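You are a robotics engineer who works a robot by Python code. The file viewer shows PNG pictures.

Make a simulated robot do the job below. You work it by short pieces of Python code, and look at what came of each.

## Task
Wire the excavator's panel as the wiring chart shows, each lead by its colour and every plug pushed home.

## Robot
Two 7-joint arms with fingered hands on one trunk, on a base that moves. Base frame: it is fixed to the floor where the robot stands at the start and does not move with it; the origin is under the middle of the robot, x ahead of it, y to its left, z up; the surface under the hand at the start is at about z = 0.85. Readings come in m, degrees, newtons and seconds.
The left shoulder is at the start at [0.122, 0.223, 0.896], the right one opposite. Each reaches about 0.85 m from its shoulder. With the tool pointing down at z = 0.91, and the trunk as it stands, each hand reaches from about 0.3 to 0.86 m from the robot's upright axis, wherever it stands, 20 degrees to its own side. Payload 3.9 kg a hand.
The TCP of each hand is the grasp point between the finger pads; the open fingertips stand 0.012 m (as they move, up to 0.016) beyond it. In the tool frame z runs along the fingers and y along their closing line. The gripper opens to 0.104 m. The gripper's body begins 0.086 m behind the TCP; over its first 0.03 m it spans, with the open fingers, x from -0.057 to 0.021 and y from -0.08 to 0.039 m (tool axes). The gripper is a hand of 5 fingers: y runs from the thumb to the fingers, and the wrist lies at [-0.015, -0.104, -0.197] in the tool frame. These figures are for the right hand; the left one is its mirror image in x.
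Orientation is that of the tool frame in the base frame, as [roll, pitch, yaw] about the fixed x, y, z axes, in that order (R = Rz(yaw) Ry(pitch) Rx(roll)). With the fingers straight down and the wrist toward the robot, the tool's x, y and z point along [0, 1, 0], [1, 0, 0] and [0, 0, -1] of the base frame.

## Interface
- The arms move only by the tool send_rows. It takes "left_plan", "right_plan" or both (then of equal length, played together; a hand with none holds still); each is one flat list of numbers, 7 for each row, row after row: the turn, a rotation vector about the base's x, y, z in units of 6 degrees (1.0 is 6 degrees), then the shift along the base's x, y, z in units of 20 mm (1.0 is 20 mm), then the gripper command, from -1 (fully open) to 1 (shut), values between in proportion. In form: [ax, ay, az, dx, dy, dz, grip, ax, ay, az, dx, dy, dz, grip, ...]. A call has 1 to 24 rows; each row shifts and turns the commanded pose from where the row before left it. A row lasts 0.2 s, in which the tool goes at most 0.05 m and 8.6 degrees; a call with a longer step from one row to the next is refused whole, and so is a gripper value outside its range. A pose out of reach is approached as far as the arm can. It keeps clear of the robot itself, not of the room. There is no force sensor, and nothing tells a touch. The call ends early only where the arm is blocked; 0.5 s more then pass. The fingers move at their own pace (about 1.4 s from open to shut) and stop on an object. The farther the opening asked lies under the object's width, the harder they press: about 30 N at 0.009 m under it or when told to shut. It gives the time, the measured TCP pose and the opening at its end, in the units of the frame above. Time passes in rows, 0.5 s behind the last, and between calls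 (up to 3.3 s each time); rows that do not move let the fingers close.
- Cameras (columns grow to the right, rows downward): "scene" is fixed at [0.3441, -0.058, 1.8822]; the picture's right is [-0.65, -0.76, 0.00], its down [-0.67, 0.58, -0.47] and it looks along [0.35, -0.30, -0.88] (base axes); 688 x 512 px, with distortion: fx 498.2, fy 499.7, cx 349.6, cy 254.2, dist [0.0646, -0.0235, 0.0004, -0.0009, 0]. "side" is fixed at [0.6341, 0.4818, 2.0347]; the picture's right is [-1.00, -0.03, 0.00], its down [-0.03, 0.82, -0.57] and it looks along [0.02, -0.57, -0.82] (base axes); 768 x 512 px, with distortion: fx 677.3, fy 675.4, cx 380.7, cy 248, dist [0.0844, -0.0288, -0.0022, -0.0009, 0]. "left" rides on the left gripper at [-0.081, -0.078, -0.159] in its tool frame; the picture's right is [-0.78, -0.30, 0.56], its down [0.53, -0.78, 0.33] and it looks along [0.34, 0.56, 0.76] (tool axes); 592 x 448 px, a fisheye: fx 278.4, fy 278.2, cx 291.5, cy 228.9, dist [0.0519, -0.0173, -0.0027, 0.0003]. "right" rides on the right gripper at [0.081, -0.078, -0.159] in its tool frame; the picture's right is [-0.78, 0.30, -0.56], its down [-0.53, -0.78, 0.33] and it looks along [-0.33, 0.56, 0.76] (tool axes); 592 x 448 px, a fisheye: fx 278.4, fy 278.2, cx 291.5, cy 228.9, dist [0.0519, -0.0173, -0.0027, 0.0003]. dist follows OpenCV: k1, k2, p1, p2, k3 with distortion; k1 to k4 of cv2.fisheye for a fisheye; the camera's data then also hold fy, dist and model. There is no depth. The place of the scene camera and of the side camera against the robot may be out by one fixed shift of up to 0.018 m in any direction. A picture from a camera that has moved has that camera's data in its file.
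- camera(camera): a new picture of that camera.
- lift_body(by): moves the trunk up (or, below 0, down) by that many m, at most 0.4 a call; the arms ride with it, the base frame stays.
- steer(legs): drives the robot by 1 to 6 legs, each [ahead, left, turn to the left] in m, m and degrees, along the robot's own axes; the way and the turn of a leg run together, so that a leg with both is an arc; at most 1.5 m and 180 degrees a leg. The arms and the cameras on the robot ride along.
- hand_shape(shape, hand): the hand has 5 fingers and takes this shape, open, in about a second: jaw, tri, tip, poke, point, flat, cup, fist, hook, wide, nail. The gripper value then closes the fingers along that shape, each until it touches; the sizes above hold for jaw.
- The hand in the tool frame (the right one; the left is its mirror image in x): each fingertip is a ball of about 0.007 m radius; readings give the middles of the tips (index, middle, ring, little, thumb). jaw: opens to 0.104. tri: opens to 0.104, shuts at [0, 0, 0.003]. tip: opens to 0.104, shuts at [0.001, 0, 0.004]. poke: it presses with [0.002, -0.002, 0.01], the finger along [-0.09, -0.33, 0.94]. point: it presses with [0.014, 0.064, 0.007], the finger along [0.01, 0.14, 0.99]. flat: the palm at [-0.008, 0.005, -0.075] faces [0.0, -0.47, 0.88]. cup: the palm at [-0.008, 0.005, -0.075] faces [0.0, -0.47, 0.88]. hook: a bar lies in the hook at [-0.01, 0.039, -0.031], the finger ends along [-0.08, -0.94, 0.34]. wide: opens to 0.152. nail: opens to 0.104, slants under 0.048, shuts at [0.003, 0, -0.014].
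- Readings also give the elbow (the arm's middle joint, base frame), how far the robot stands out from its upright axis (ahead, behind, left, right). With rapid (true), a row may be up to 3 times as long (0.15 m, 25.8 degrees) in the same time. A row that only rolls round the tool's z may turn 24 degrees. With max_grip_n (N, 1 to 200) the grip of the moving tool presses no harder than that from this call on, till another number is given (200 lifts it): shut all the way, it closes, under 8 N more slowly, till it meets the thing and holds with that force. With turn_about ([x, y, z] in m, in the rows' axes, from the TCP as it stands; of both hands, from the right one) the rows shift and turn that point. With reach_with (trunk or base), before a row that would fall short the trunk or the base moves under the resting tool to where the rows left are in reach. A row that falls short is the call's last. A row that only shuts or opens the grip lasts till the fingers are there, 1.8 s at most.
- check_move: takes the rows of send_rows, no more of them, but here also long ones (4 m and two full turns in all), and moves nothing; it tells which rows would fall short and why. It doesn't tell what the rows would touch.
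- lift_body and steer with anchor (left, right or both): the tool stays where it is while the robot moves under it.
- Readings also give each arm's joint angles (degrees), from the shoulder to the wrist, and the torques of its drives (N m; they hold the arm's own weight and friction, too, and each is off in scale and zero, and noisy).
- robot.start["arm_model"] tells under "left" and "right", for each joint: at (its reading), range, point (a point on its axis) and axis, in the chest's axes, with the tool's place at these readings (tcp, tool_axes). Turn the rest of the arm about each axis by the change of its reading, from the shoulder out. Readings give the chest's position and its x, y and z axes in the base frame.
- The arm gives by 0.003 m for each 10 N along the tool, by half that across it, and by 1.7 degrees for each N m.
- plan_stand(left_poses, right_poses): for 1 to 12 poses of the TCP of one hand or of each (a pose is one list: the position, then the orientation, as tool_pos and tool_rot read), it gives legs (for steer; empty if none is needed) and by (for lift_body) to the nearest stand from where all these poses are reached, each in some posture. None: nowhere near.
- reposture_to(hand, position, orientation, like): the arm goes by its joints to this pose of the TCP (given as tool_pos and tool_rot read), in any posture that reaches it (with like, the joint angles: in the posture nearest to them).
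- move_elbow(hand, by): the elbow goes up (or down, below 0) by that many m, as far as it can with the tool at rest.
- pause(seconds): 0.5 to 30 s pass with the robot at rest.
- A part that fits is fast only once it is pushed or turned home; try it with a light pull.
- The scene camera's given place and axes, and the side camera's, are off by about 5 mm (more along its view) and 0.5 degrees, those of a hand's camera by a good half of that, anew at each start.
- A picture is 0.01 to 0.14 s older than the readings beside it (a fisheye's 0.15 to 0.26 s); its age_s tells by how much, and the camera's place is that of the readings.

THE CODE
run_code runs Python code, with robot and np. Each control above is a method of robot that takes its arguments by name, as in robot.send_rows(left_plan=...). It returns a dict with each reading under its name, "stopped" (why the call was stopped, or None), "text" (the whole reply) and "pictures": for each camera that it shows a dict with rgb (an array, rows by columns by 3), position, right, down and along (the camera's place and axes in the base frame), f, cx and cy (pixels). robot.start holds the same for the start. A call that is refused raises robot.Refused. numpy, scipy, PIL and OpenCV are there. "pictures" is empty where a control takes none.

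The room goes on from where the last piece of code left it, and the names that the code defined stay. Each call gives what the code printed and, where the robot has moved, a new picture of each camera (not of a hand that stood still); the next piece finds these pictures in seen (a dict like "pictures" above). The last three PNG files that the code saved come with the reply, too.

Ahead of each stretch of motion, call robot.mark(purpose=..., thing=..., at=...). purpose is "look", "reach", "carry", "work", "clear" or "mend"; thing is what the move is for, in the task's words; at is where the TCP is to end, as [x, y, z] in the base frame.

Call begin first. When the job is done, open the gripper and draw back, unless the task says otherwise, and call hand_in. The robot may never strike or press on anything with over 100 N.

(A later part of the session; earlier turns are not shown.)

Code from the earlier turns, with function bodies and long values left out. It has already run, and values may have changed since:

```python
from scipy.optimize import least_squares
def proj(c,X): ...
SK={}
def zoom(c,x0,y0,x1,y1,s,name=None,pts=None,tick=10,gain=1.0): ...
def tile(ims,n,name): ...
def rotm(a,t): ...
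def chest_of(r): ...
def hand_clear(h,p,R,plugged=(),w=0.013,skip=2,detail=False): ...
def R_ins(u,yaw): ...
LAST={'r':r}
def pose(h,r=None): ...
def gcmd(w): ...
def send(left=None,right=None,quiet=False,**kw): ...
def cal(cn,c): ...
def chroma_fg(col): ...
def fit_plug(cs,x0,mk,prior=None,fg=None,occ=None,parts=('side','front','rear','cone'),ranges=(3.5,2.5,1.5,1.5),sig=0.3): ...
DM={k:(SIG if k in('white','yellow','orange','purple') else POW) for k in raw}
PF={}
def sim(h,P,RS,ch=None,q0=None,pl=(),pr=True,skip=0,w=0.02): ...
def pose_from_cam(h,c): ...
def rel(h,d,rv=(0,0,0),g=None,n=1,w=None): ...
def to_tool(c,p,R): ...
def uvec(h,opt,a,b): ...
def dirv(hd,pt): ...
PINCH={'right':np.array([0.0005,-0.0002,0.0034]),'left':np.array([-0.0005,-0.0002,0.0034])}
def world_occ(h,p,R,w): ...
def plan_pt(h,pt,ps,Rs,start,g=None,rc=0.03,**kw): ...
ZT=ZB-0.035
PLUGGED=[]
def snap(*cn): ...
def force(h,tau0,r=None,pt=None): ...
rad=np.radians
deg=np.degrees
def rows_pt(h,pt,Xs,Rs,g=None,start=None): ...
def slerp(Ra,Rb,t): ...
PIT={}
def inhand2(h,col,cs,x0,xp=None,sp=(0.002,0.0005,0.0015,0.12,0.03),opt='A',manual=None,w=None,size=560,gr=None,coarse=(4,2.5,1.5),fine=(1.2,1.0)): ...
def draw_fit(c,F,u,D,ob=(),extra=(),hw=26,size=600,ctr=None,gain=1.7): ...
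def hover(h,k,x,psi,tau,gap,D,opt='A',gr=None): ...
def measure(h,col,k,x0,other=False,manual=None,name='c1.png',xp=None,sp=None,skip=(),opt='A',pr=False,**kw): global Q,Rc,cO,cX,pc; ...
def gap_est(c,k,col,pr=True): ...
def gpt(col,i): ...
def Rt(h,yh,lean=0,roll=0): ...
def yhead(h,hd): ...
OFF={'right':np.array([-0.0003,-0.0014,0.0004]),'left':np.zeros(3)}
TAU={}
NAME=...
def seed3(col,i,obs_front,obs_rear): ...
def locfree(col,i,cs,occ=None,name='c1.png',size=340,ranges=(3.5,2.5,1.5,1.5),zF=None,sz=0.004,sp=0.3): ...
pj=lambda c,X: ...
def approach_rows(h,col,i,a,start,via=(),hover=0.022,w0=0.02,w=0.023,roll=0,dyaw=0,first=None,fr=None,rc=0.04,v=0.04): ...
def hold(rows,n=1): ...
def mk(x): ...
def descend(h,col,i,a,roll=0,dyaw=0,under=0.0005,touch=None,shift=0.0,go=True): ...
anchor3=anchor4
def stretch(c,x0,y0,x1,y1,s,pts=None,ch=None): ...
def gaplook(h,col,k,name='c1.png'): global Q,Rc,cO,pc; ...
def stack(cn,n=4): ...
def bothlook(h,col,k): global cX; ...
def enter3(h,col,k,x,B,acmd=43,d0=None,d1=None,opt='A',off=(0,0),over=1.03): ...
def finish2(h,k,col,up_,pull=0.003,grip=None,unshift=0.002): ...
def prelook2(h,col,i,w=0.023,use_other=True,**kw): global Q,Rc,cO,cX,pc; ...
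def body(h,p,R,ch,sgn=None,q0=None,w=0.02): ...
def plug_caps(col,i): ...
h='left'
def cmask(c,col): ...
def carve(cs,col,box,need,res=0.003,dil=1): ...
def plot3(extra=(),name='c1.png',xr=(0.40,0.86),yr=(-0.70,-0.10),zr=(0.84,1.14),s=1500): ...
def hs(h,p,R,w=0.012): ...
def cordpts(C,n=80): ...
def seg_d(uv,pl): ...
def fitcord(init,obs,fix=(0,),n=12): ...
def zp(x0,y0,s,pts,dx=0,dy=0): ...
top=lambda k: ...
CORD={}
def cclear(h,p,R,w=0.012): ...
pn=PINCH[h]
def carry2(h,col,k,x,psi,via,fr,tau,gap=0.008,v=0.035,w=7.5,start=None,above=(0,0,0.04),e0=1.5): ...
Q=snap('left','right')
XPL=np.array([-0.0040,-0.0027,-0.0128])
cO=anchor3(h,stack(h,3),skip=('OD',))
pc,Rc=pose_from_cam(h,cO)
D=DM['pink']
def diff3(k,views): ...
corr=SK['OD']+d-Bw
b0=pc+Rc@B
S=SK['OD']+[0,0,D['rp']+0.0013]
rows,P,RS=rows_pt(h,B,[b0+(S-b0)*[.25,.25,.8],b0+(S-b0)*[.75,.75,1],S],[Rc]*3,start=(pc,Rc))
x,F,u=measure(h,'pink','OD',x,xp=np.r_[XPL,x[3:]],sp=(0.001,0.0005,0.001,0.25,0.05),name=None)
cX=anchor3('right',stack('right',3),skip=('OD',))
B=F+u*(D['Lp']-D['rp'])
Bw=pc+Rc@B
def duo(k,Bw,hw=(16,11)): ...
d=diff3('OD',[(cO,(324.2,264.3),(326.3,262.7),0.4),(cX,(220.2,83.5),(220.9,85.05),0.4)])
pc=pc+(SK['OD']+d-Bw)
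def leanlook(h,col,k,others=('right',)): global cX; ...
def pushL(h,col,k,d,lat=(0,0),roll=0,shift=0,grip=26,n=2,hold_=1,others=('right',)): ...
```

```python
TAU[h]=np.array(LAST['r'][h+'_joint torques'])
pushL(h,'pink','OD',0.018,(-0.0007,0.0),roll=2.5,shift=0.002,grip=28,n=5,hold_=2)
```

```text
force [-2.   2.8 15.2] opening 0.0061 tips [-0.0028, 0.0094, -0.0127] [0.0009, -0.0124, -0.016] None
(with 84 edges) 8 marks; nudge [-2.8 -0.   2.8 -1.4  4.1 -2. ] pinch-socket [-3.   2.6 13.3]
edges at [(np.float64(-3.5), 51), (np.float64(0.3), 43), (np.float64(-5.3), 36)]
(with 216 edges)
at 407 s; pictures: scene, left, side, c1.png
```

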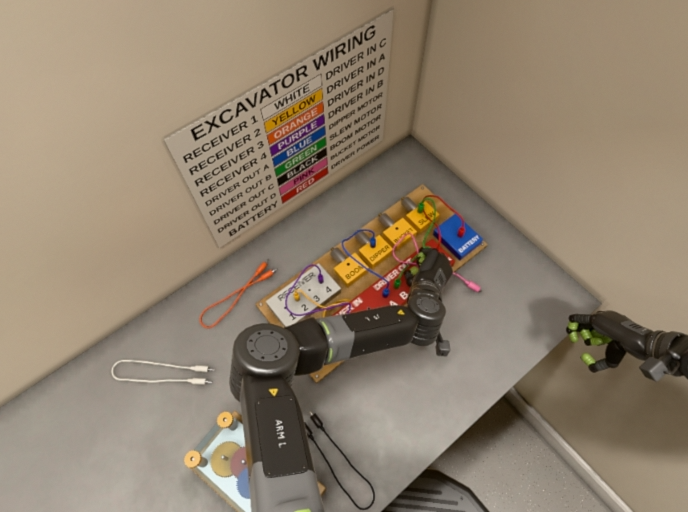

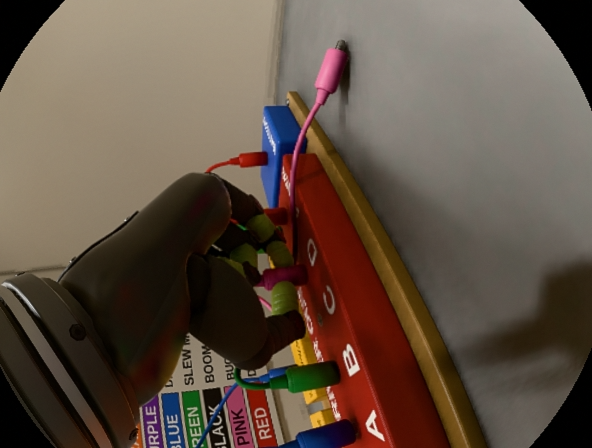

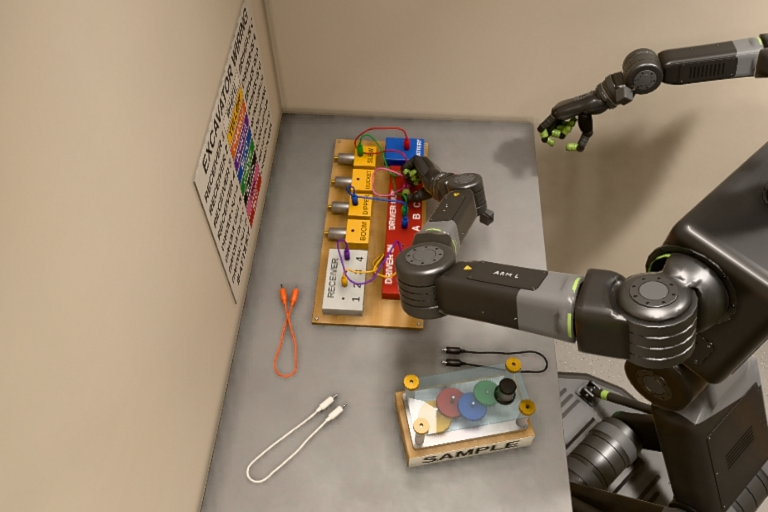

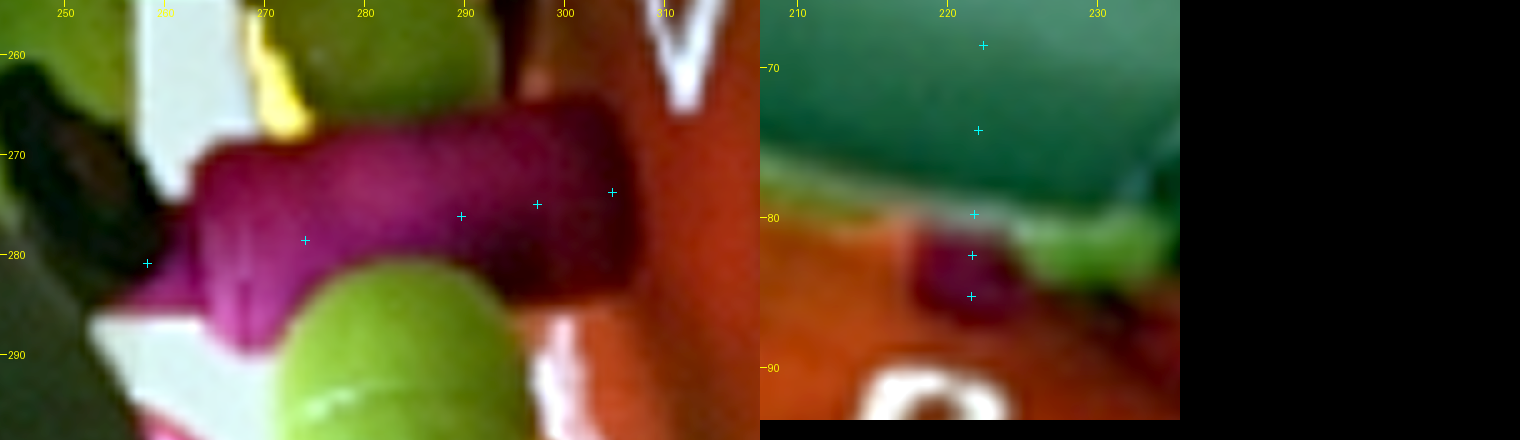

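```python
PLUGGED.append('OD')
im=finish2(h,'OD','pink',0.0105,grip=11,unshift=0.002)
cS=cal('side',stack('side',2));cC=cal('scene',stack('scene',2))
tile([im,zoom(cO,240,20,400,400,2,gain=1.8)],2,'c1.png');tile([zoom(cS,345,130,445,230,7,gain=1.3),zoom(cC,370,215,490,315,7,gain=1.3)],2,'c3.png')
```

```text
pull [-4.   4.2 -3.6]
(with 85 edges) 7 marks; nudge [-1.2 -1.2  0.1 -1.   5.7 -2.1] pinch-socket [-2.9  2.4 15. ]
edges at [(np.float64(-3.7), 70), (np.float64(-5.3), 48), (np.float64(0.5), 36)]
at 408 s; pictures: scene, side, c1.png, c3.png
```

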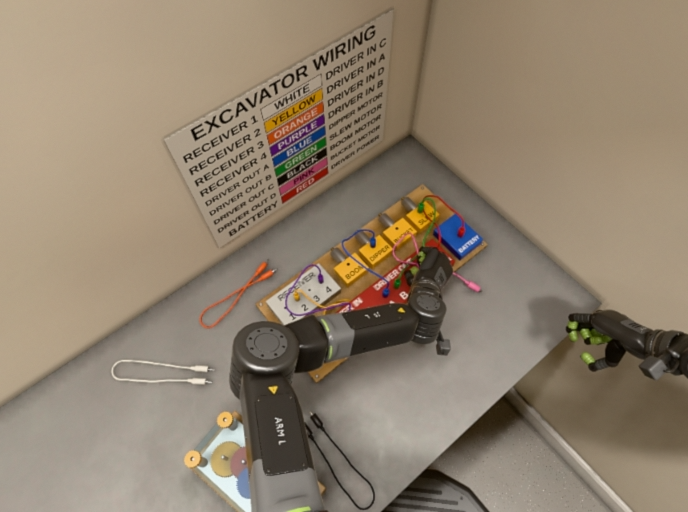

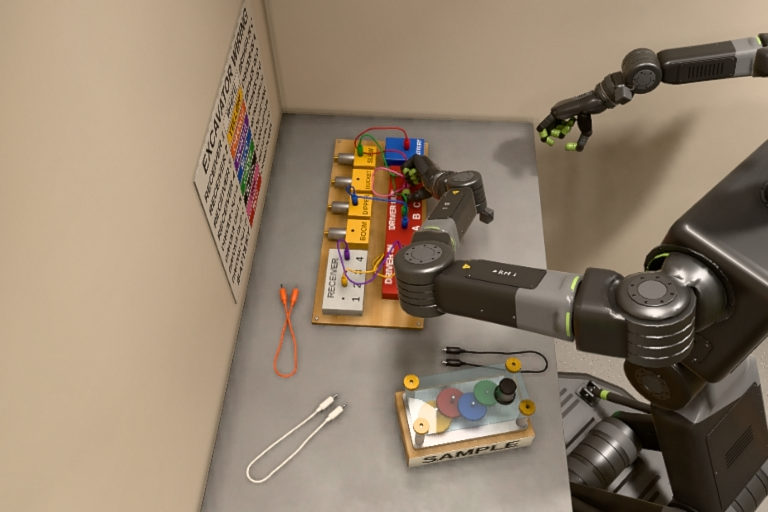

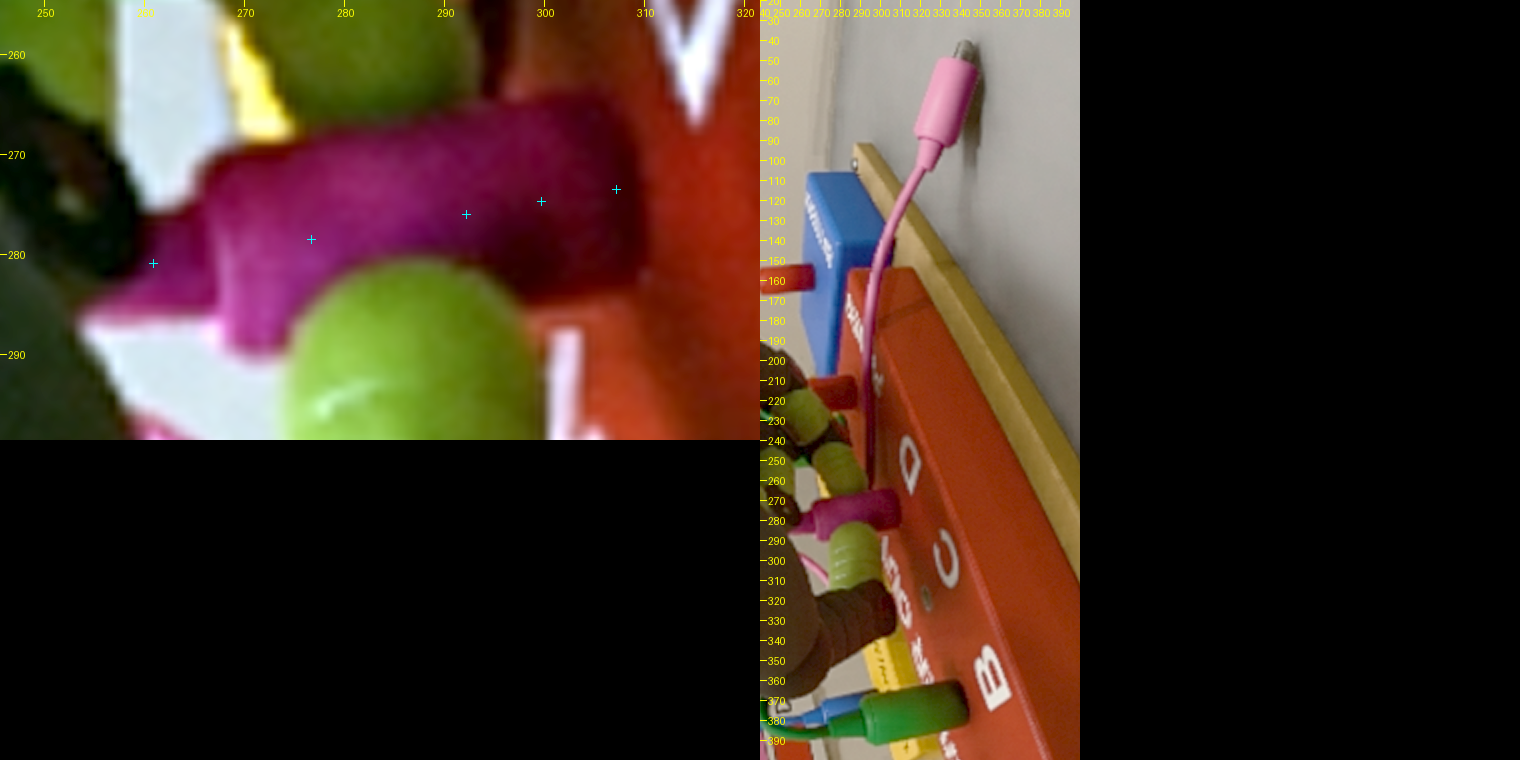

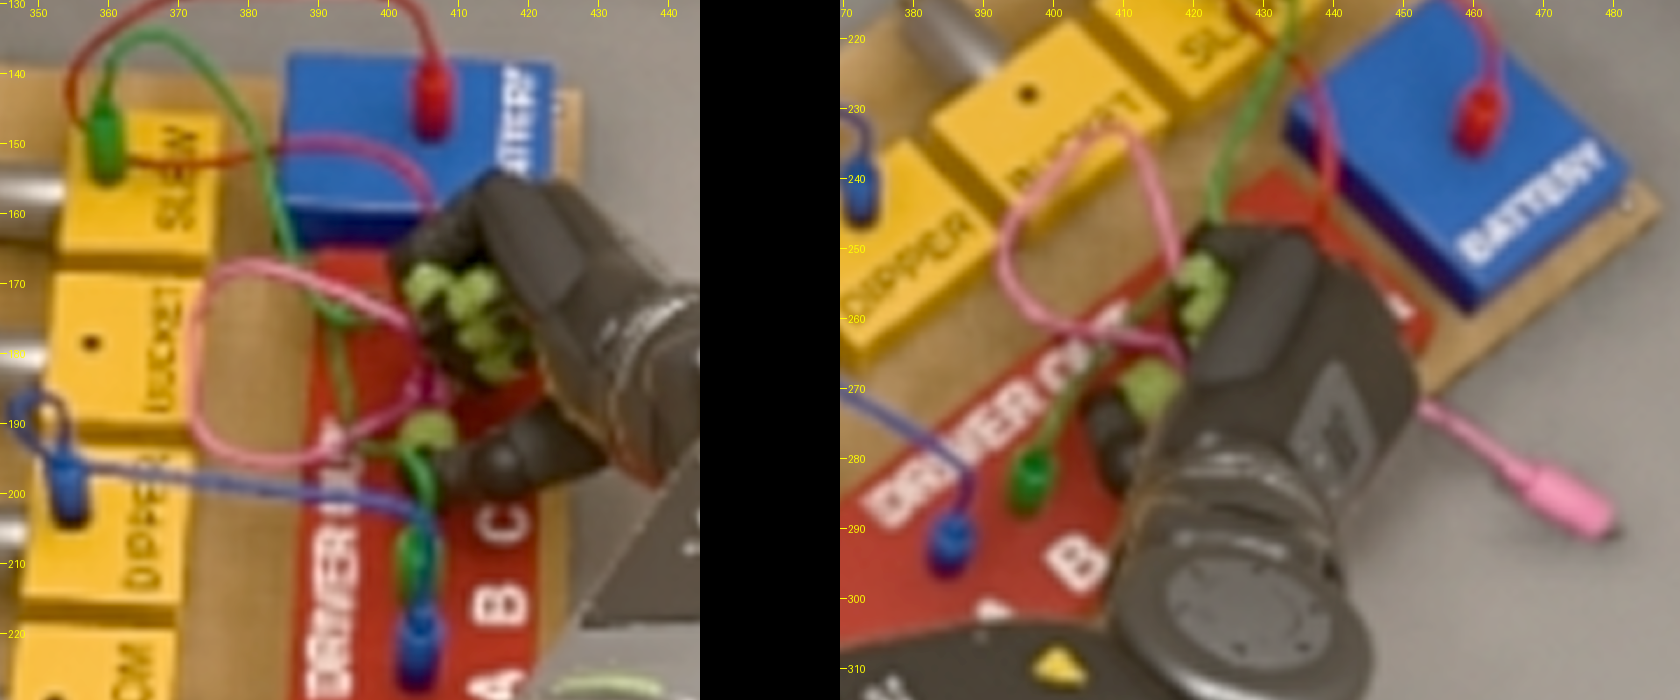

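```python
cX=anchor3('right',stack('right',2),skip=('OD',));cS=anchor3('side',cS0:=stack('side',2));cC=anchor3('scene',stack('scene',2))
zoom(cX,230,105,300,165,8,gain=1.2).save('c2.png')
seed3('pink',1,[(cO,(339,53)),(cC,(478.5,289))],[(cO,(326,87)),(cC,(467,282))])
ims=locfree('pink',1,[cO,cX,cC],name='c1.png',ranges=(5,3.5,2.5,1.5),size=400)
```

```text
(with 214 edges) [ 0.5002 -0.5472  0.8568] -156.4556570502173 -19.06661894349384 0.02734285564754283
pink 1 [ 0.4995 -0.5469  0.8567] [-158.5  -18.3] moved [-0.7  0.3 -0. ] [45, 46, 46] rms 0.70 pin over table 0.6
at 408 s; pictures: c2.png, c1.png
```

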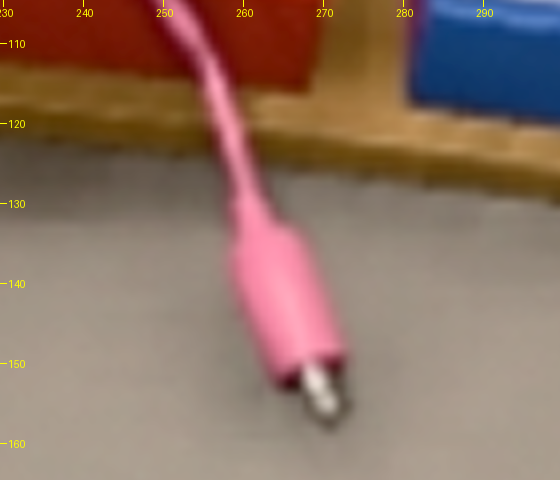

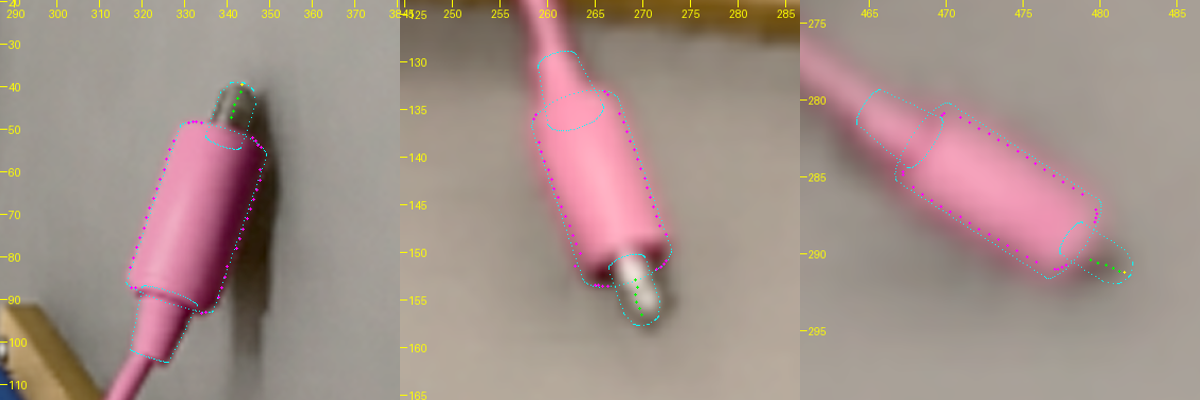

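```python
X=pc+Rc@pn;Y=Rc[:,1]*[1,1,0];Y/=np.linalg.norm(Y);bk=np.array([Y[1],-Y[0],0]);print(bk)
r0=rel(h,[0,0,0],g=gcmd(0.02))
rows,P,RS=approach_rows(h,'pink',1,33,(pc,Rc),via=[X+bk*0.022+[0,0,0.004],X+bk*0.05+[0,0,0.03]],hover=0.02,fr=[0,0.12,0.95,1],rc=0.025)
print([cclear(h,p,R,0.02)['green'] for p,R in zip(P,RS)]);print(np.round([p+R@pn for p,R in zip(P,RS)],3))
```

```text
[-0.9956  0.0934  0.    ]
left 12 rows; joint margin [48 47 46 45 44 43 41 40 38 36 35 35] 
 arm [105 109 107 105 102  99  97  95  93  89  85  83] 
 hand [15 35 42 45 47 49 50 45 41 36 21 13] 
 q end [ 58.  12. -70.  61.  53. -46.  29.]
at grasp {'table': (7.5, 6), 'board': (14.0, 13), 'blocks': (-2.8, 16), 'plugs': (20.5, 19)}
[26, 45, 56, 62, 63, 64, 64, 64, 65, 63, 54, 51]
[[ 0.588 -0.463  0.908]
 [ 0.562 -0.465  0.927]
 [ 0.553 -0.474  0.929]
 [ 0.547 -0.483  0.929]
 [ 0.542 -0.492  0.928]
 [ 0.536 -0.502  0.927]
 [ 0.531 -0.511  0.925]
 [ 0.526 -0.52   0.924]
 [ 0.52  -0.529  0.921]
 [ 0.515 -0.539  0.911]
 [ 0.514 -0.541  0.889]
 [ 0.514 -0.541  0.882]]
at 408 s; pictures: none, as the robot has not moved
```

```python
G=gpt('pink',1)
for a in(18,22,25,28):
    for ro in(0,5):
        R=Rt(h,yhead(h,PF['pink',1][1]),a+deg(PIT['pink',1]),ro);print(a,ro,hand_clear(h,G-R@pn,R,PLUGGED,0.023,2,True))
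```

```text
18 0 {'table': (8.1, 6), 'board': (24.5, 13), 'blocks': (10.8, 16)}
18 5 {'table': (4.7, 6), 'board': (26.9, 13), 'blocks': (12.7, 16)}
22 0 {'table': (8.0, 6), 'board': (21.8, 13), 'blocks': (6.8, 16)}
22 5 {'table': (4.6, 6), 'board': (24.1, 13), 'blocks': (8.7, 16)}
25 0 {'table': (7.9, 6), 'board': (19.7, 13), 'blocks': (3.9, 16), 'plugs': (27.5, 19)}
25 5 {'table': (4.6, 6), 'board': (21.9, 13), 'blocks': (5.7, 16), 'plugs': (28.2, 19)}
28 0 {'table': (7.7, 6), 'board': (17.6, 13), 'blocks': (1.0, 16), 'plugs': (24.7, 19)}
28 5 {'table': (4.5, 6), 'board': (19.8, 13), 'blocks': (2.7, 16), 'plugs': (25.3, 19)}
at 408 s; pictures: none, as the robot has not moved
```

```python
rows,P,RS=approach_rows(h,'pink',1,24,(pc,Rc),via=[X+bk*0.022+[0,0,0.004],X+bk*0.05+[0,0,0.03]],hover=0.02,fr=[0,0.12,0.95,1],rc=0.025)
robot.mark(purpose='clear',thing='pink plug in driver out D',at=list(map(float,P[1])))
send(left=np.r_[r0,rows[:2]],quiet=True,max_grip_n=20)
robot.mark(purpose='reach',thing='second pink plug',at=list(map(float,P[-1])))
send(left=hold(rows[2:]))
ims=prelook2(h,'pink',1,name='c1.png')
gap_est(cO,'OD','pink');gap_est(cX,'OD','pink')
```

```text
left 11 rows; joint margin [48 47 45 44 42 40 39 37 34 33 33] 
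 arm [105 109 108 106 104 103 103 102  99  94  92] 
 hand [15 37 43 46 48 50 52 49 44 27 21] 
 q end [ 59.  10. -72.  63.  43. -51.  35.]
at grasp {'table': (7.9, 6), 'board': (20.4, 13), 'blocks': (4.8, 16), 'plugs': (28.5, 19)}
t 412.4 stopped: None chest [0.1127, -0.083, 1.2539] base [0.1312, -0.1003, -45.7]
left [0.5193, -0.5425, 0.8678] [-179.8, 5.2, 22.2] open 0.0223 
   q [64.7, 11.2, -82.2, 63.7, 47.4, -48.1, 40.8] elbow [0.5358, -0.1354, 1.1176] 
   tips [-0.0033, 0.0186, -0.0139] [-0.0021, -0.0191, -0.0145] tau [17.71, -0.79, 5.12, 3.43, -0.28, 0.62, 0.14]
(with 8 edges) 2 [ 0.9 -0.6  1.3  9.4  0.7  0.2]
pink 1 [ 0.4968 -0.5473  0.8614] [-155.6  -12.8] moved [-2.7 -0.3  4.6] [41, 46] rms 0.87 pin over table 5.9
edges at [(np.float64(0.5), 27), (np.float64(6.9), 18), (np.float64(2.4), 14)]
edges at [(np.float64(0.9), 30), (np.float64(3.9), 21), (np.float64(-5.5), 21)]
at 412 s; pictures: scene, left, side, c1.png
```

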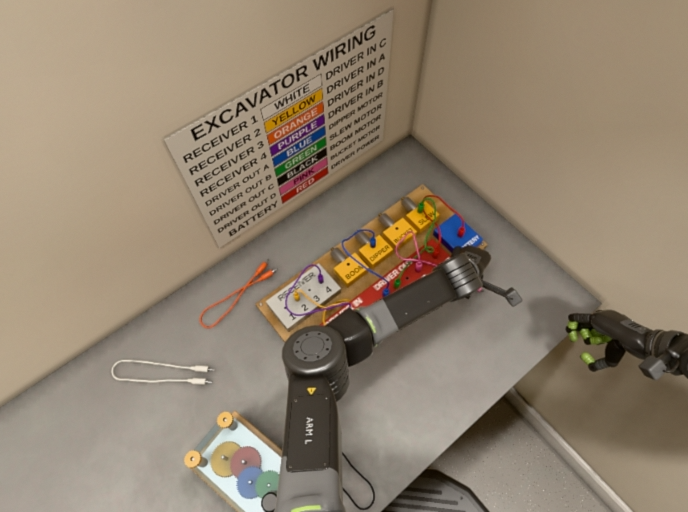

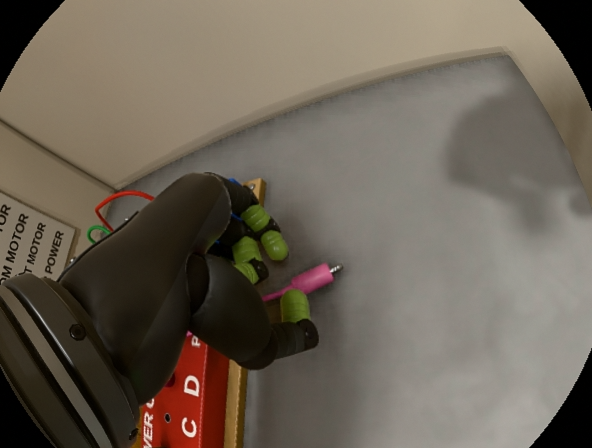

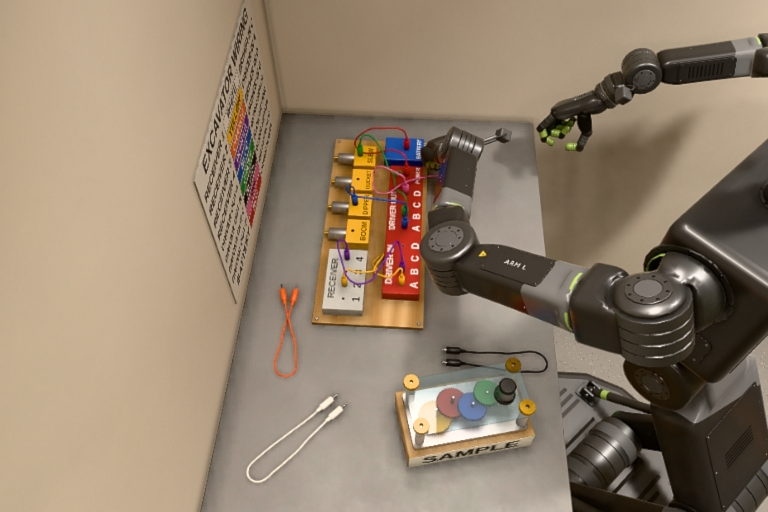

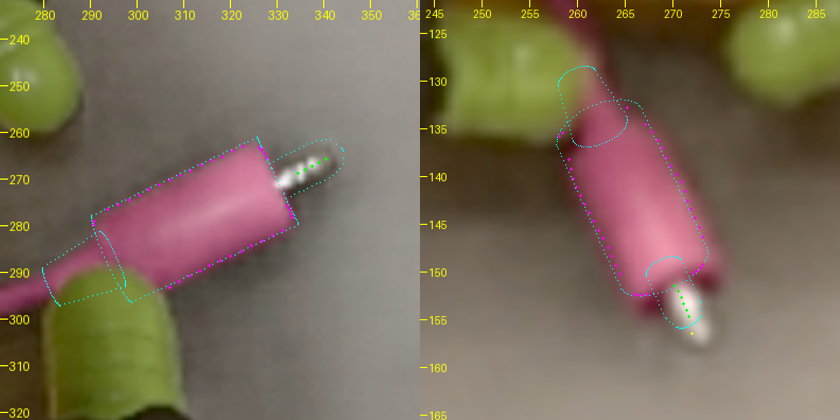

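```python
PF['pink',1]=(np.array([0.4985,-0.5478,0.857]),rad(-157));PIT['pink',1]=rad(-18)
cX=anchor3('right',stack('right',3));cC=anchor3('scene',stack('scene',3));cS=anchor3('side',stack('side',3))
ims=locfree('pink',1,[cX],name=None,sz=0.0004,zF=ZT+0.0066,sp=0.03,size=400)
F1,hd=PF['pink',1];u1=dirv(hd,PIT['pink',1]);D=DM['pink']
c0=cal(h,Q[h]);p0,R0=pose_from_cam(h,c0)
mk=lambda z:(F1-z[:3],dirv(hd+z[3],PIT['pink',1]+z[4]),D);pri=lambda z:np.r_[(z[:3]-[-0.002,-0.0005,0.0005])/0.0015,z[3:5]/0.04]
z,OB,s=fit_plug([c0],np.r_[-0.002,-0.0005,0.0005,0,0],mk,prior=pri,fg=chroma_fg('pink'),occ=world_occ(h,p0,R0,0.023),ranges=(6,3.5,2.5,1.5));print(np.round(z[:3]*1000,1),np.round(deg(z[3:5]),1))
pc,Rc=p0+z[:3],R0;tp=pc+(np.array(LAST['r']['left_fingertips'])+OFF[h])@Rc.T
def ring(c,X,r_=0.007,n=12):
    v=X-c['position'];v/=np.linalg.norm(v);e1=np.cross(v,[0,0,1]);e1/=np.linalg.norm(e1);e2=np.cross(v,e1);return list(proj(c,[X+r_*(np.cos(t)*e1+np.sin(t)*e2) for t in np.arange(n)*2*np.pi/n]))
ims+=[draw_fit(c0,*mk(z),OB[0],hw=30,size=400),zoom(cX,240,110,295,160,9,pts=ring(cX,tp[0])+ring(cX,tp[4]))];tile(ims,3,'c1.png')
```

```text
pink 1 [ 0.5032 -0.548   0.8577] [-163.6    4.7] moved [ 4.7 -0.2  0.7] [46] rms 1.92 pin over table 4.4
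[-1.7 -2.3 -1. ] [ 1.5 -0. ]
Traceback (most recent call last):
  File "code307", line 11, in <module>
    ims+=[draw_fit(c0,*mk(z),OB[0],hw=30,size=400),zoom(cX,240,110,295,160,9,pts=ring(cX,tp[0])+ring(cX,tp[4]))];tile(ims,3,'c1.png')
          ~~~~~~~~^^^^^^^^^^^^^^^^^^^^^^^^^^^^^^^^
  File "code103", line 22, in draw_fit
    for o in ob: X,Y=T(o[1]);d.ellipse([X-1,Y-1,X+1,Y+1],fill=KC[o[4]])
                                                                 ~^^^
IndexError: tuple index out of range
at 412 s; pictures: none, as the robot has not moved
```

```python
def mkp(z): return z[:3],dirv(z[3],z[4])
def f(z):
    F,u=mkp(z);dl=z[5:8];ball=F+u*(D['Lp']-D['rp']);rear=F-u*D['L'];tp=p0+dl+(np.array(LAST['r']['left_fingertips'])+OFF[h])@R0.T
    return np.r_[(proj(cX,ball)[0]-(272.6,155.4))/0.4,(proj(cX,F)[0]-(270.6,151.3))/0.7,(proj(cX,rear)[0]-(261.8,135.8))/1.0,
      (proj(c0,ball-dl)[0]-(339.3,265.8))/0.6,(proj(c0,F-dl)[0]-(330.3,270.4))/0.5,(proj(c0,rear-dl)[0]-(294.3,287.5))/0.8,
      (ball[2]-ZT-D['rp'])/0.0005,(dl-[-0.002,-0.0005,0.0005])/0.002,(proj(cX,tp[0])[0]-(281.6,126.0))/0.7]
s=least_squares(f,np.r_[0.4985,-0.5478,0.857,rad(-157),rad(-18),0,0,0],x_scale=0.001);z=s.x;print(np.round(z[:3],4),np.round(deg(z[3:5]),1),np.round(z[5:]*1000,1),np.round(s.fun,1))
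PF['pink',1]=(z[:3].copy(),z[3]);PIT['pink',1]=z[4];pc,Rc=p0+z[5:],R0;tp=pc+(np.array(LAST['r']['left_fingertips'])+OFF[h])@Rc.T;F,u=mkp(z)
tile([draw_fit(cX,F,u,D,hw=30,size=400),draw_fit(c0,F-z[5:],u,D,hw=30,size=400),zoom(cX,240,110,295,160,9,pts=ring(cX,tp[0])+ring(cX,tp[4]))],3,'c1.png')
```

```text
[ 0.4991 -0.5498  0.8567] [-150.2  -21.9] [ 1.  -0.4  0.8] [ 0.1  0.7 -0.1 -0.2  1.3 -0.4  0.   0.1 -0.9  0.4  1.3 -0.   0.4  1.5  0.1  0.1 -1.   0.5]
at 412 s; pictures: c1.png
```

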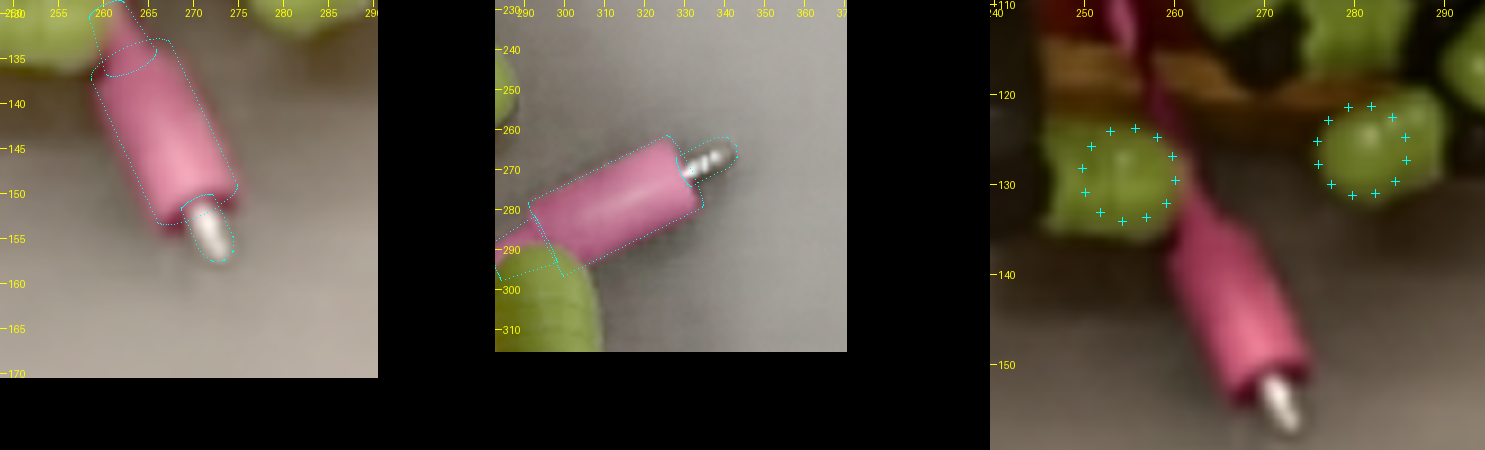

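```python
descend(h,'pink',1,27,go=False)
descend(h,'pink',1,27,under=0.0004)
Q=snap('left','right');c0=cal(h,Q[h]);p0,R0=pose_from_cam(h,c0);pc,Rc=p0+z[5:],R0;cT=to_tool(c0,p0,R0);cX=anchor3('right',Q['right'])
xp=np.r_[-0.003,-0.0027,-0.0135,rad(27),0]
x,F,u,OB=inhand2(h,'pink',[cT],xp,xp,(0.002,0.0004,0.001,0.06,0.08))
tile([draw_fit(cT,F,u,D,OB[0],hw=28,ctr=F-u*0.005,gain=1.8,size=480),draw_fit(to_tool(cX,pc,Rc),F,u,D,hw=28,ctr=F-u*0.005,size=480)],2,'c1.png')
```

```text
{'table': (23.5, 6), 'blocks': (17.7, 13)}
{'table': (16.0, 6), 'board': (28.6, 13), 'blocks': (13.3, 16)}
{'table': (10.4, 6), 'board': (23.3, 13), 'blocks': (9.0, 16)}
{'table': (8.4, 6), 'board': (21.5, 13), 'blocks': (7.6, 16)}
closed: opening 0.0095 tips [-0.0033, 0.0107, -0.0142] [-0.0024, -0.0149, -0.0166]
(with 215 edges) pinch [ -0.5   -2.45 -14.39] a,b [24.8 -2.6] tip [-24.07  -3.63  -3.48] [35] rms 0.77
at 415 s; pictures: scene, left, side, c1.png
```

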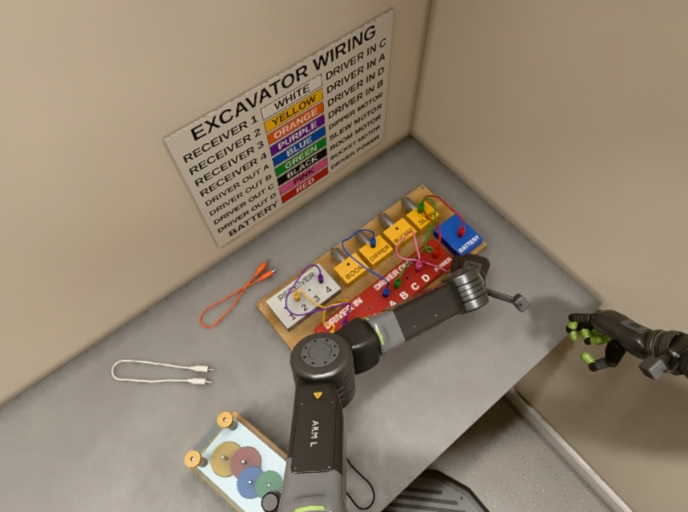

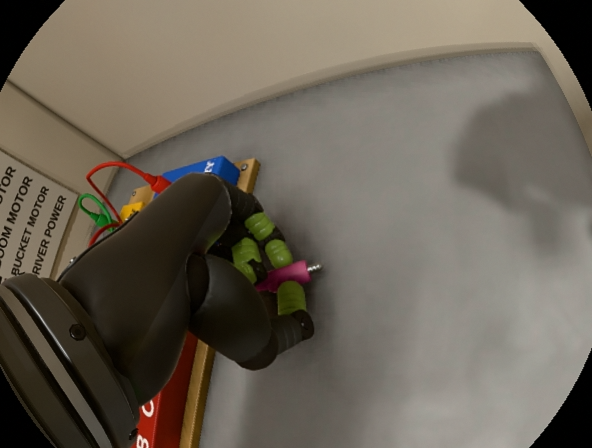

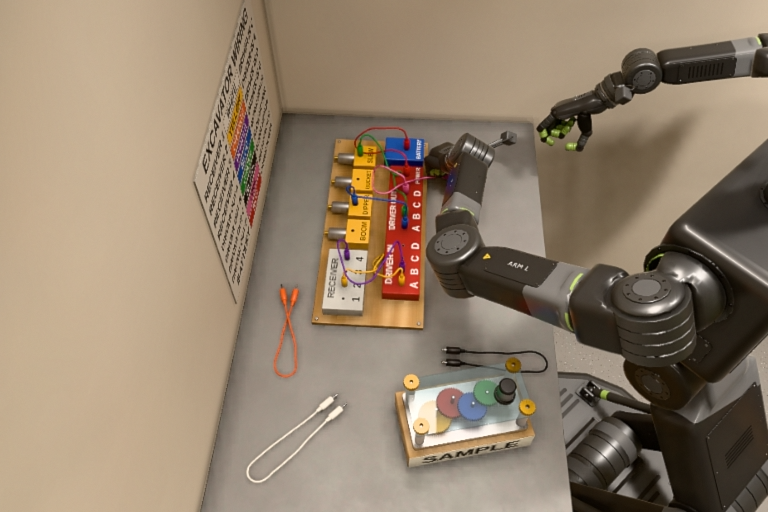

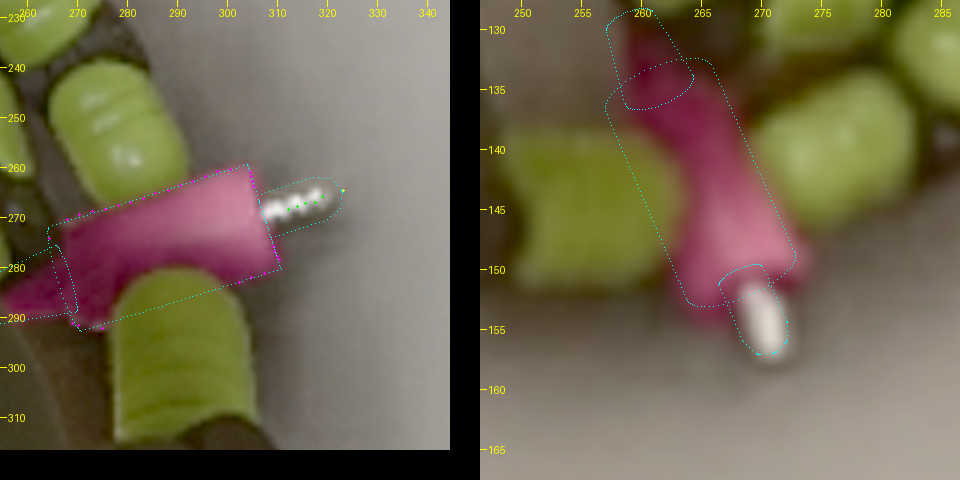

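```python
XH=x.copy()
def vis(h,p,R,X,cams,q0=None):
    b=body(h,p,R,chest_of(LAST['r']),q0=q0 if q0 is not None else rad(LAST['r'][h+'_joint angles']),w=0.012)[0];out=[]
    for c in cams:
        v=c['position']-X;L=np.linalg.norm(v);v/=L;q=b[:,:3]-X;t=np.clip(q@v,0,L);out.append(round(1000*(np.linalg.norm(q-t[:,None]*v,axis=1)-b[:,3]).min()))
    return out
CORD['green']=cordpts(np.array([top('OB'),(0.613,-0.406,0.936),(0.617,-0.43,0.943),(0.63,-0.46,0.935),(0.636,-0.497,0.92),(0.632,-0.53,0.91),(0.65,-0.55,0.92),(0.68,-0.59,0.94),(0.705,-0.60,0.96),(0.718,-0.58,0.945),top('SLEW')]))
for psi in(-60,-66,-72,-78,-85,-92):
    R=R_ins(uvec(h,'A',rad(43),0),psi);p=SK['BUC']+[0,0,0.012]-R@pn;ph,Rh=hover(h,'BUC',x,psi,16,0.002,D);b=body(h,p,R,chest_of(LAST['r']))
    print(psi,'m %.0f'%b[1],hand_clear(h,p,R,PLUGGED,0.012,2,True),cclear(h,p,R),'vis',vis(h,ph,Rh,SK['BUC']+[0,0,0.003],[cX,cS,cC]))
```

```text
-60 m 20 {'blocks': (8.2, 6), 'plugs': (4.7, 3)} {'green': 7, 'blue': 42} vis [1, -1, 1]
-66 m 26 {'blocks': (8.2, 6), 'plugs': (4.4, 3)} {'green': 7, 'blue': 40} vis [5, -1, 3]
-72 m 30 {'blocks': (8.2, 6), 'plugs': (6.0, 3)} {'green': 9, 'blue': 37} vis [17, -1, 2]
-78 m 34 {'blocks': (8.2, 6), 'plugs': (9.2, 3)} {'green': 12, 'blue': 31} vis [18, -3, -1]
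-85 m 37 {'blocks': (8.2, 6), 'plugs': (14.4, 3)} {'green': 13, 'blue': 15} vis [18, -3, -9]
-92 m 40 {'blocks': (8.2, 6), 'plugs': (20.3, 3)} {'green': 14, 'blue': 0} vis [18, -1, -15]
at 415 s; pictures: none, as the robot has not moved
```

```python
ph,Rh=hover(h,'BUC',x,-83,16,0.009,D);T=pc+Rc@pn
r1,P1,R1=rows_pt(h,pn,[T+[0,0,z_] for z_ in(0.005,0.013,0.025)],[Rc]*3,start=(pc,Rc),g=1)
r2,P2,R2=plan_pt(h,pn,[(0.53,-0.54,0.97),(0.60,-0.535,1.06),(0.69,-0.52,1.06),(0.715,-0.51,1.0)],[slerp(Rc,Rh,f) for f in(0.3,0.8,1,1)],(P1[-1],Rc),g=1,v=0.032,e0=1,e1=2.5,rc=0.05)
q=sim(h,list(P1)+list(P2),list(R1)+list(R2),pl=PLUGGED,w=0.012);print([min(cclear(h,p,R).values()) for p,R in zip(P2,R2)])
robot.mark(purpose='carry',thing='second pink plug to the bucket motor',at=list(map(float,P2[-1])))
send(left=r1,quiet=True);r=send(left=r2,max_grip_n=9)
Q=snap('left','right');cS=cal('side',stack('side',2));cC=cal('scene',stack('scene',2))
tile([zoom(cS,325,110,445,230,6,gain=1.3),zoom(cC,350,190,470,310,6,gain=1.3)],2,'c3.png');zoom(Q['right'],140,0,340,120,6,gain=1.3).save('c2.png')
```

```text
left 16 rows; joint margin [32 33 33 33 34 34 34 34 35 35 37 39 40 41 41 41] 
 arm [103 106 110 116 136 149 158 167 175 182 183 182 177 171 167 166] 
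 hand [ 10  18  28  41  57  76  86  93 106 118 129 135 126 102  86  80] 
 q end [  82.   18. -100.   65.   24.  -53.   25.]
[64, 82, 102, 107, 110, 114, 119, 122, 115, 98, 77, 65, 61]
t 419.0 stopped: None chest [0.1129, -0.0829, 1.2539] base [0.1312, -0.1003, -45.7]
left [0.7275, -0.5106, 0.9922] [176.2, -49.2, 10.1] open 0.0068 
   q [81.1, 17.8, -98.7, 65.2, 23.6, -53.3, 25.1] elbow [0.5763, -0.1175, 1.2023] 
   tips [-0.0051, 0.0091, -0.0127] [-0.0032, -0.013, -0.0155] tau [19.31, 1.26, 5.83, 0.79, -0.82, -0.05, 0.2]
at 419 s; pictures: scene, left, side, c3.png, c2.png
```

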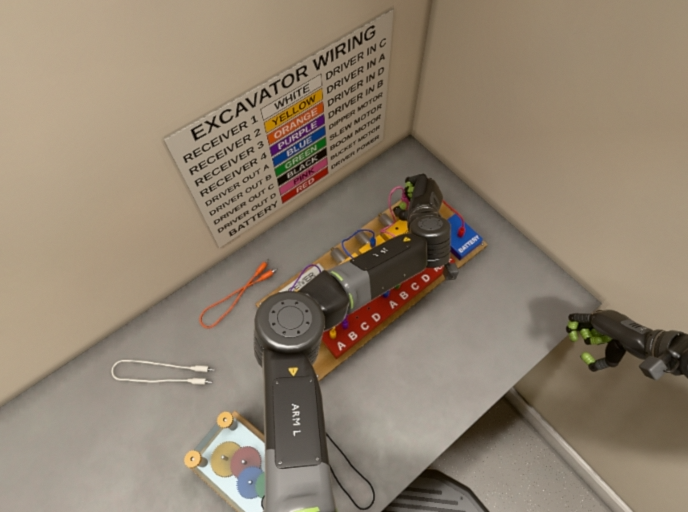

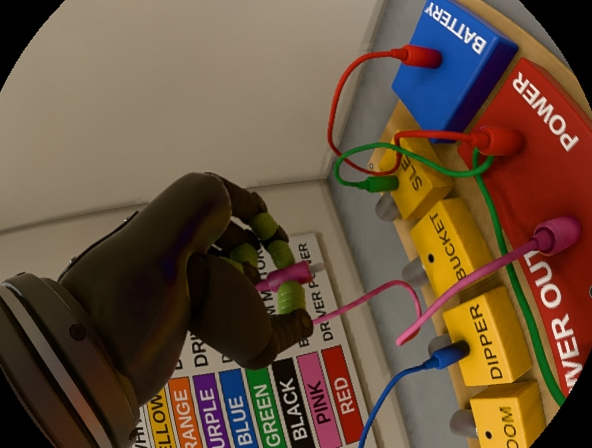

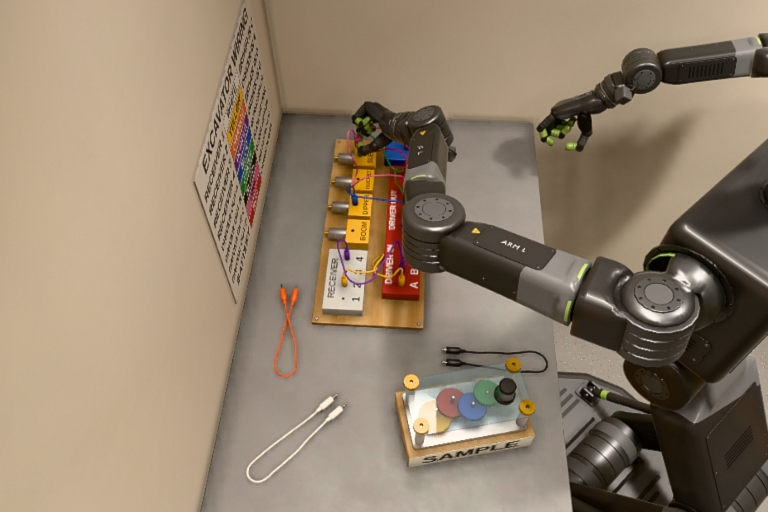

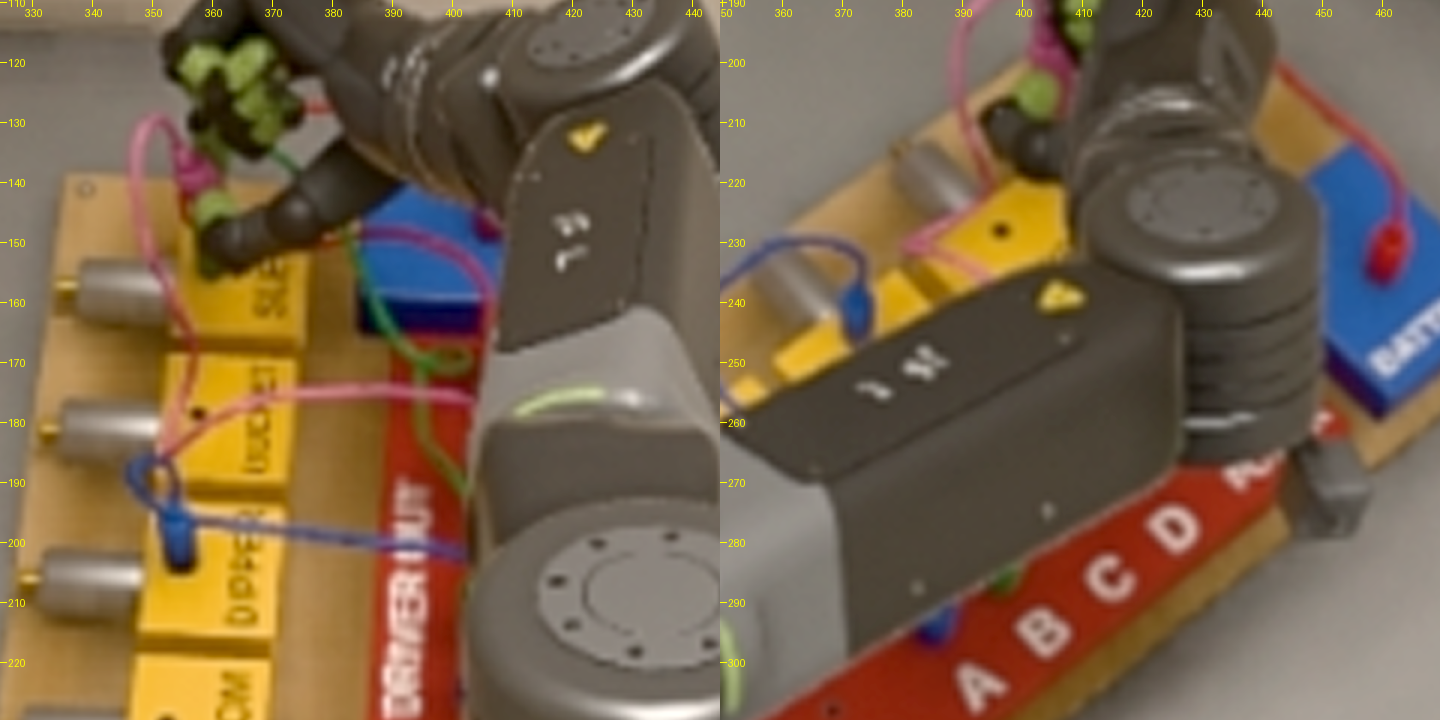

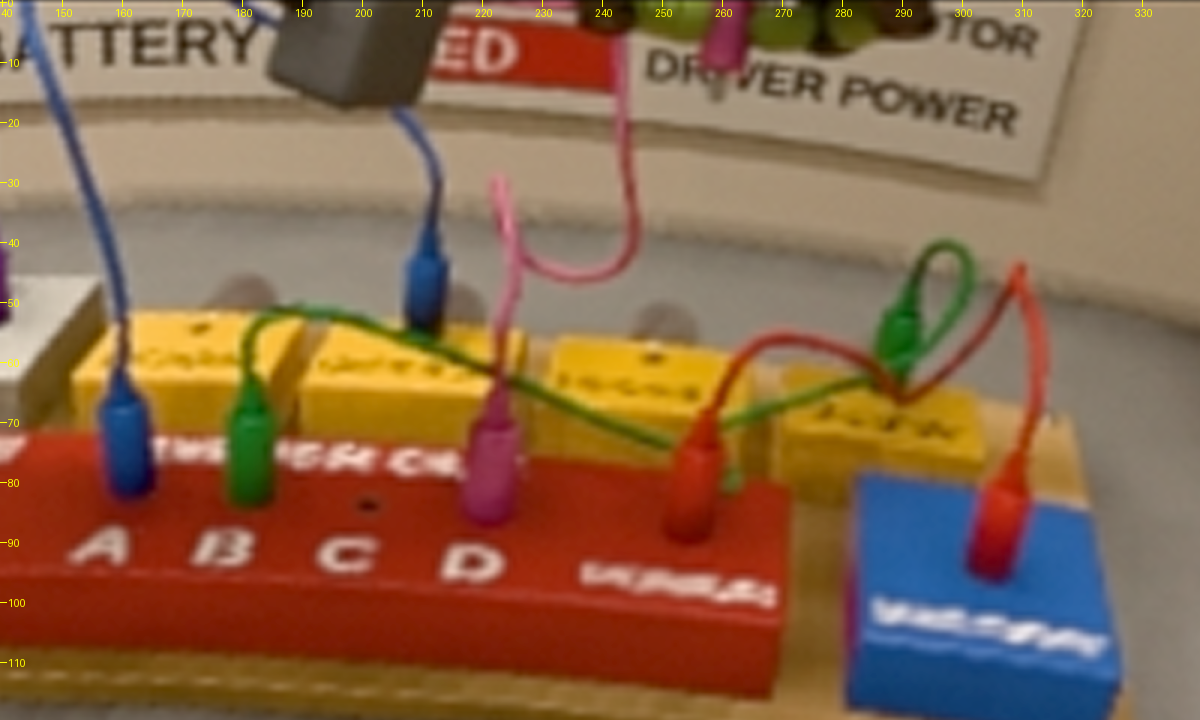

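```python
XPL=np.array([-0.0012,-0.0026,-0.0138])
x,F,u=measure(h,'pink','BUC',x,xp=np.r_[XPL,x[3:]],sp=(0.0012,0.0004,0.001,0.25,0.05),name='c2.png')
rows,P,RS=carry2(h,'pink','BUC',x,-83,[],[],max(12,40-deg(x[3])),gap=0.008,above=(-0.008,-0.006,0.035),v=0.025,e0=1)
r=send(left=hold(rows))
x,F,u=measure(h,'pink','BUC',x,xp=np.r_[XPL,x[3:]],sp=(0.0012,0.0004,0.001,0.25,0.05),name=None);cX=anchor3('right',stack('right',3),skip=('BUC',));B=F+u*(D['Lp']-D['rp']);Bw=pc+Rc@B
print(np.round((Bw-SK['BUC'])*1000,1));tile(duo('BUC',Bw,(20,12))+[zoom(cO,270,190,370,315,4,gain=1.8)],3,'c1.png')
```

```text
(with 135 edges) 1 marks; nudge [-2.5 -2.4  1.4 -1.1 -2.1 -0.9] sd [0.3 0.4 0.3]
pinch [ -1.26  -2.49 -12.62] a,b [24.2 -2.3] tip [-24.97  -3.53  -1.98] [35] rms 1.13
tip-socket mm [-13.86  -8.04  88.39] axis [-0.281 -0.038 -0.959]
left 6 rows; joint margin [40 39 39 38 38 38] 
 arm [162 157 152 148 141 138] 
 hand [70 52 37 28 21 19] 
 q end [  74.   15. -101.   55.   15.  -46.   31.]
cords [53, 39, 27, 19, 16, 15]
t 420.5 stopped: None chest [0.113, -0.083, 1.2537] base [0.1312, -0.1003, -45.7]
left [0.7409, -0.5014, 0.9099] [176.4, -49.7, 10.0] open 0.0065 
   q [73.5, 14.9, -100.9, 55.2, 15.4, -45.8, 31.2] elbow [0.5601, -0.128, 1.1573] 
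   tips [-0.0049, 0.0102, -0.0128] [-0.0032, -0.013, -0.0155] tau [19.2, 0.42, 5.18, 0.79, -0.72, -0.02, 0.19]
(with 80 edges) 0 marks; nudge [ -2.7  -0.7  -0.4   0.2 -11.    1.7] sd [0.2 0.4 0.3]
pinch [ -1.71  -2.75 -12.67] a,b [22.7 -1.5] tip [-25.69  -3.41  -2.65] [27] rms 0.53
tip-socket mm [-2.24 -0.56  8.1 ] axis [-0.287 -0.051 -0.957]
[-1.4 -0.4 10.7]
[321.4 265.2] [337.2 263.2]
[249.2  54.3] [248.4  59.1]
at 421 s; pictures: scene, left, side, c2.png, c1.png
```

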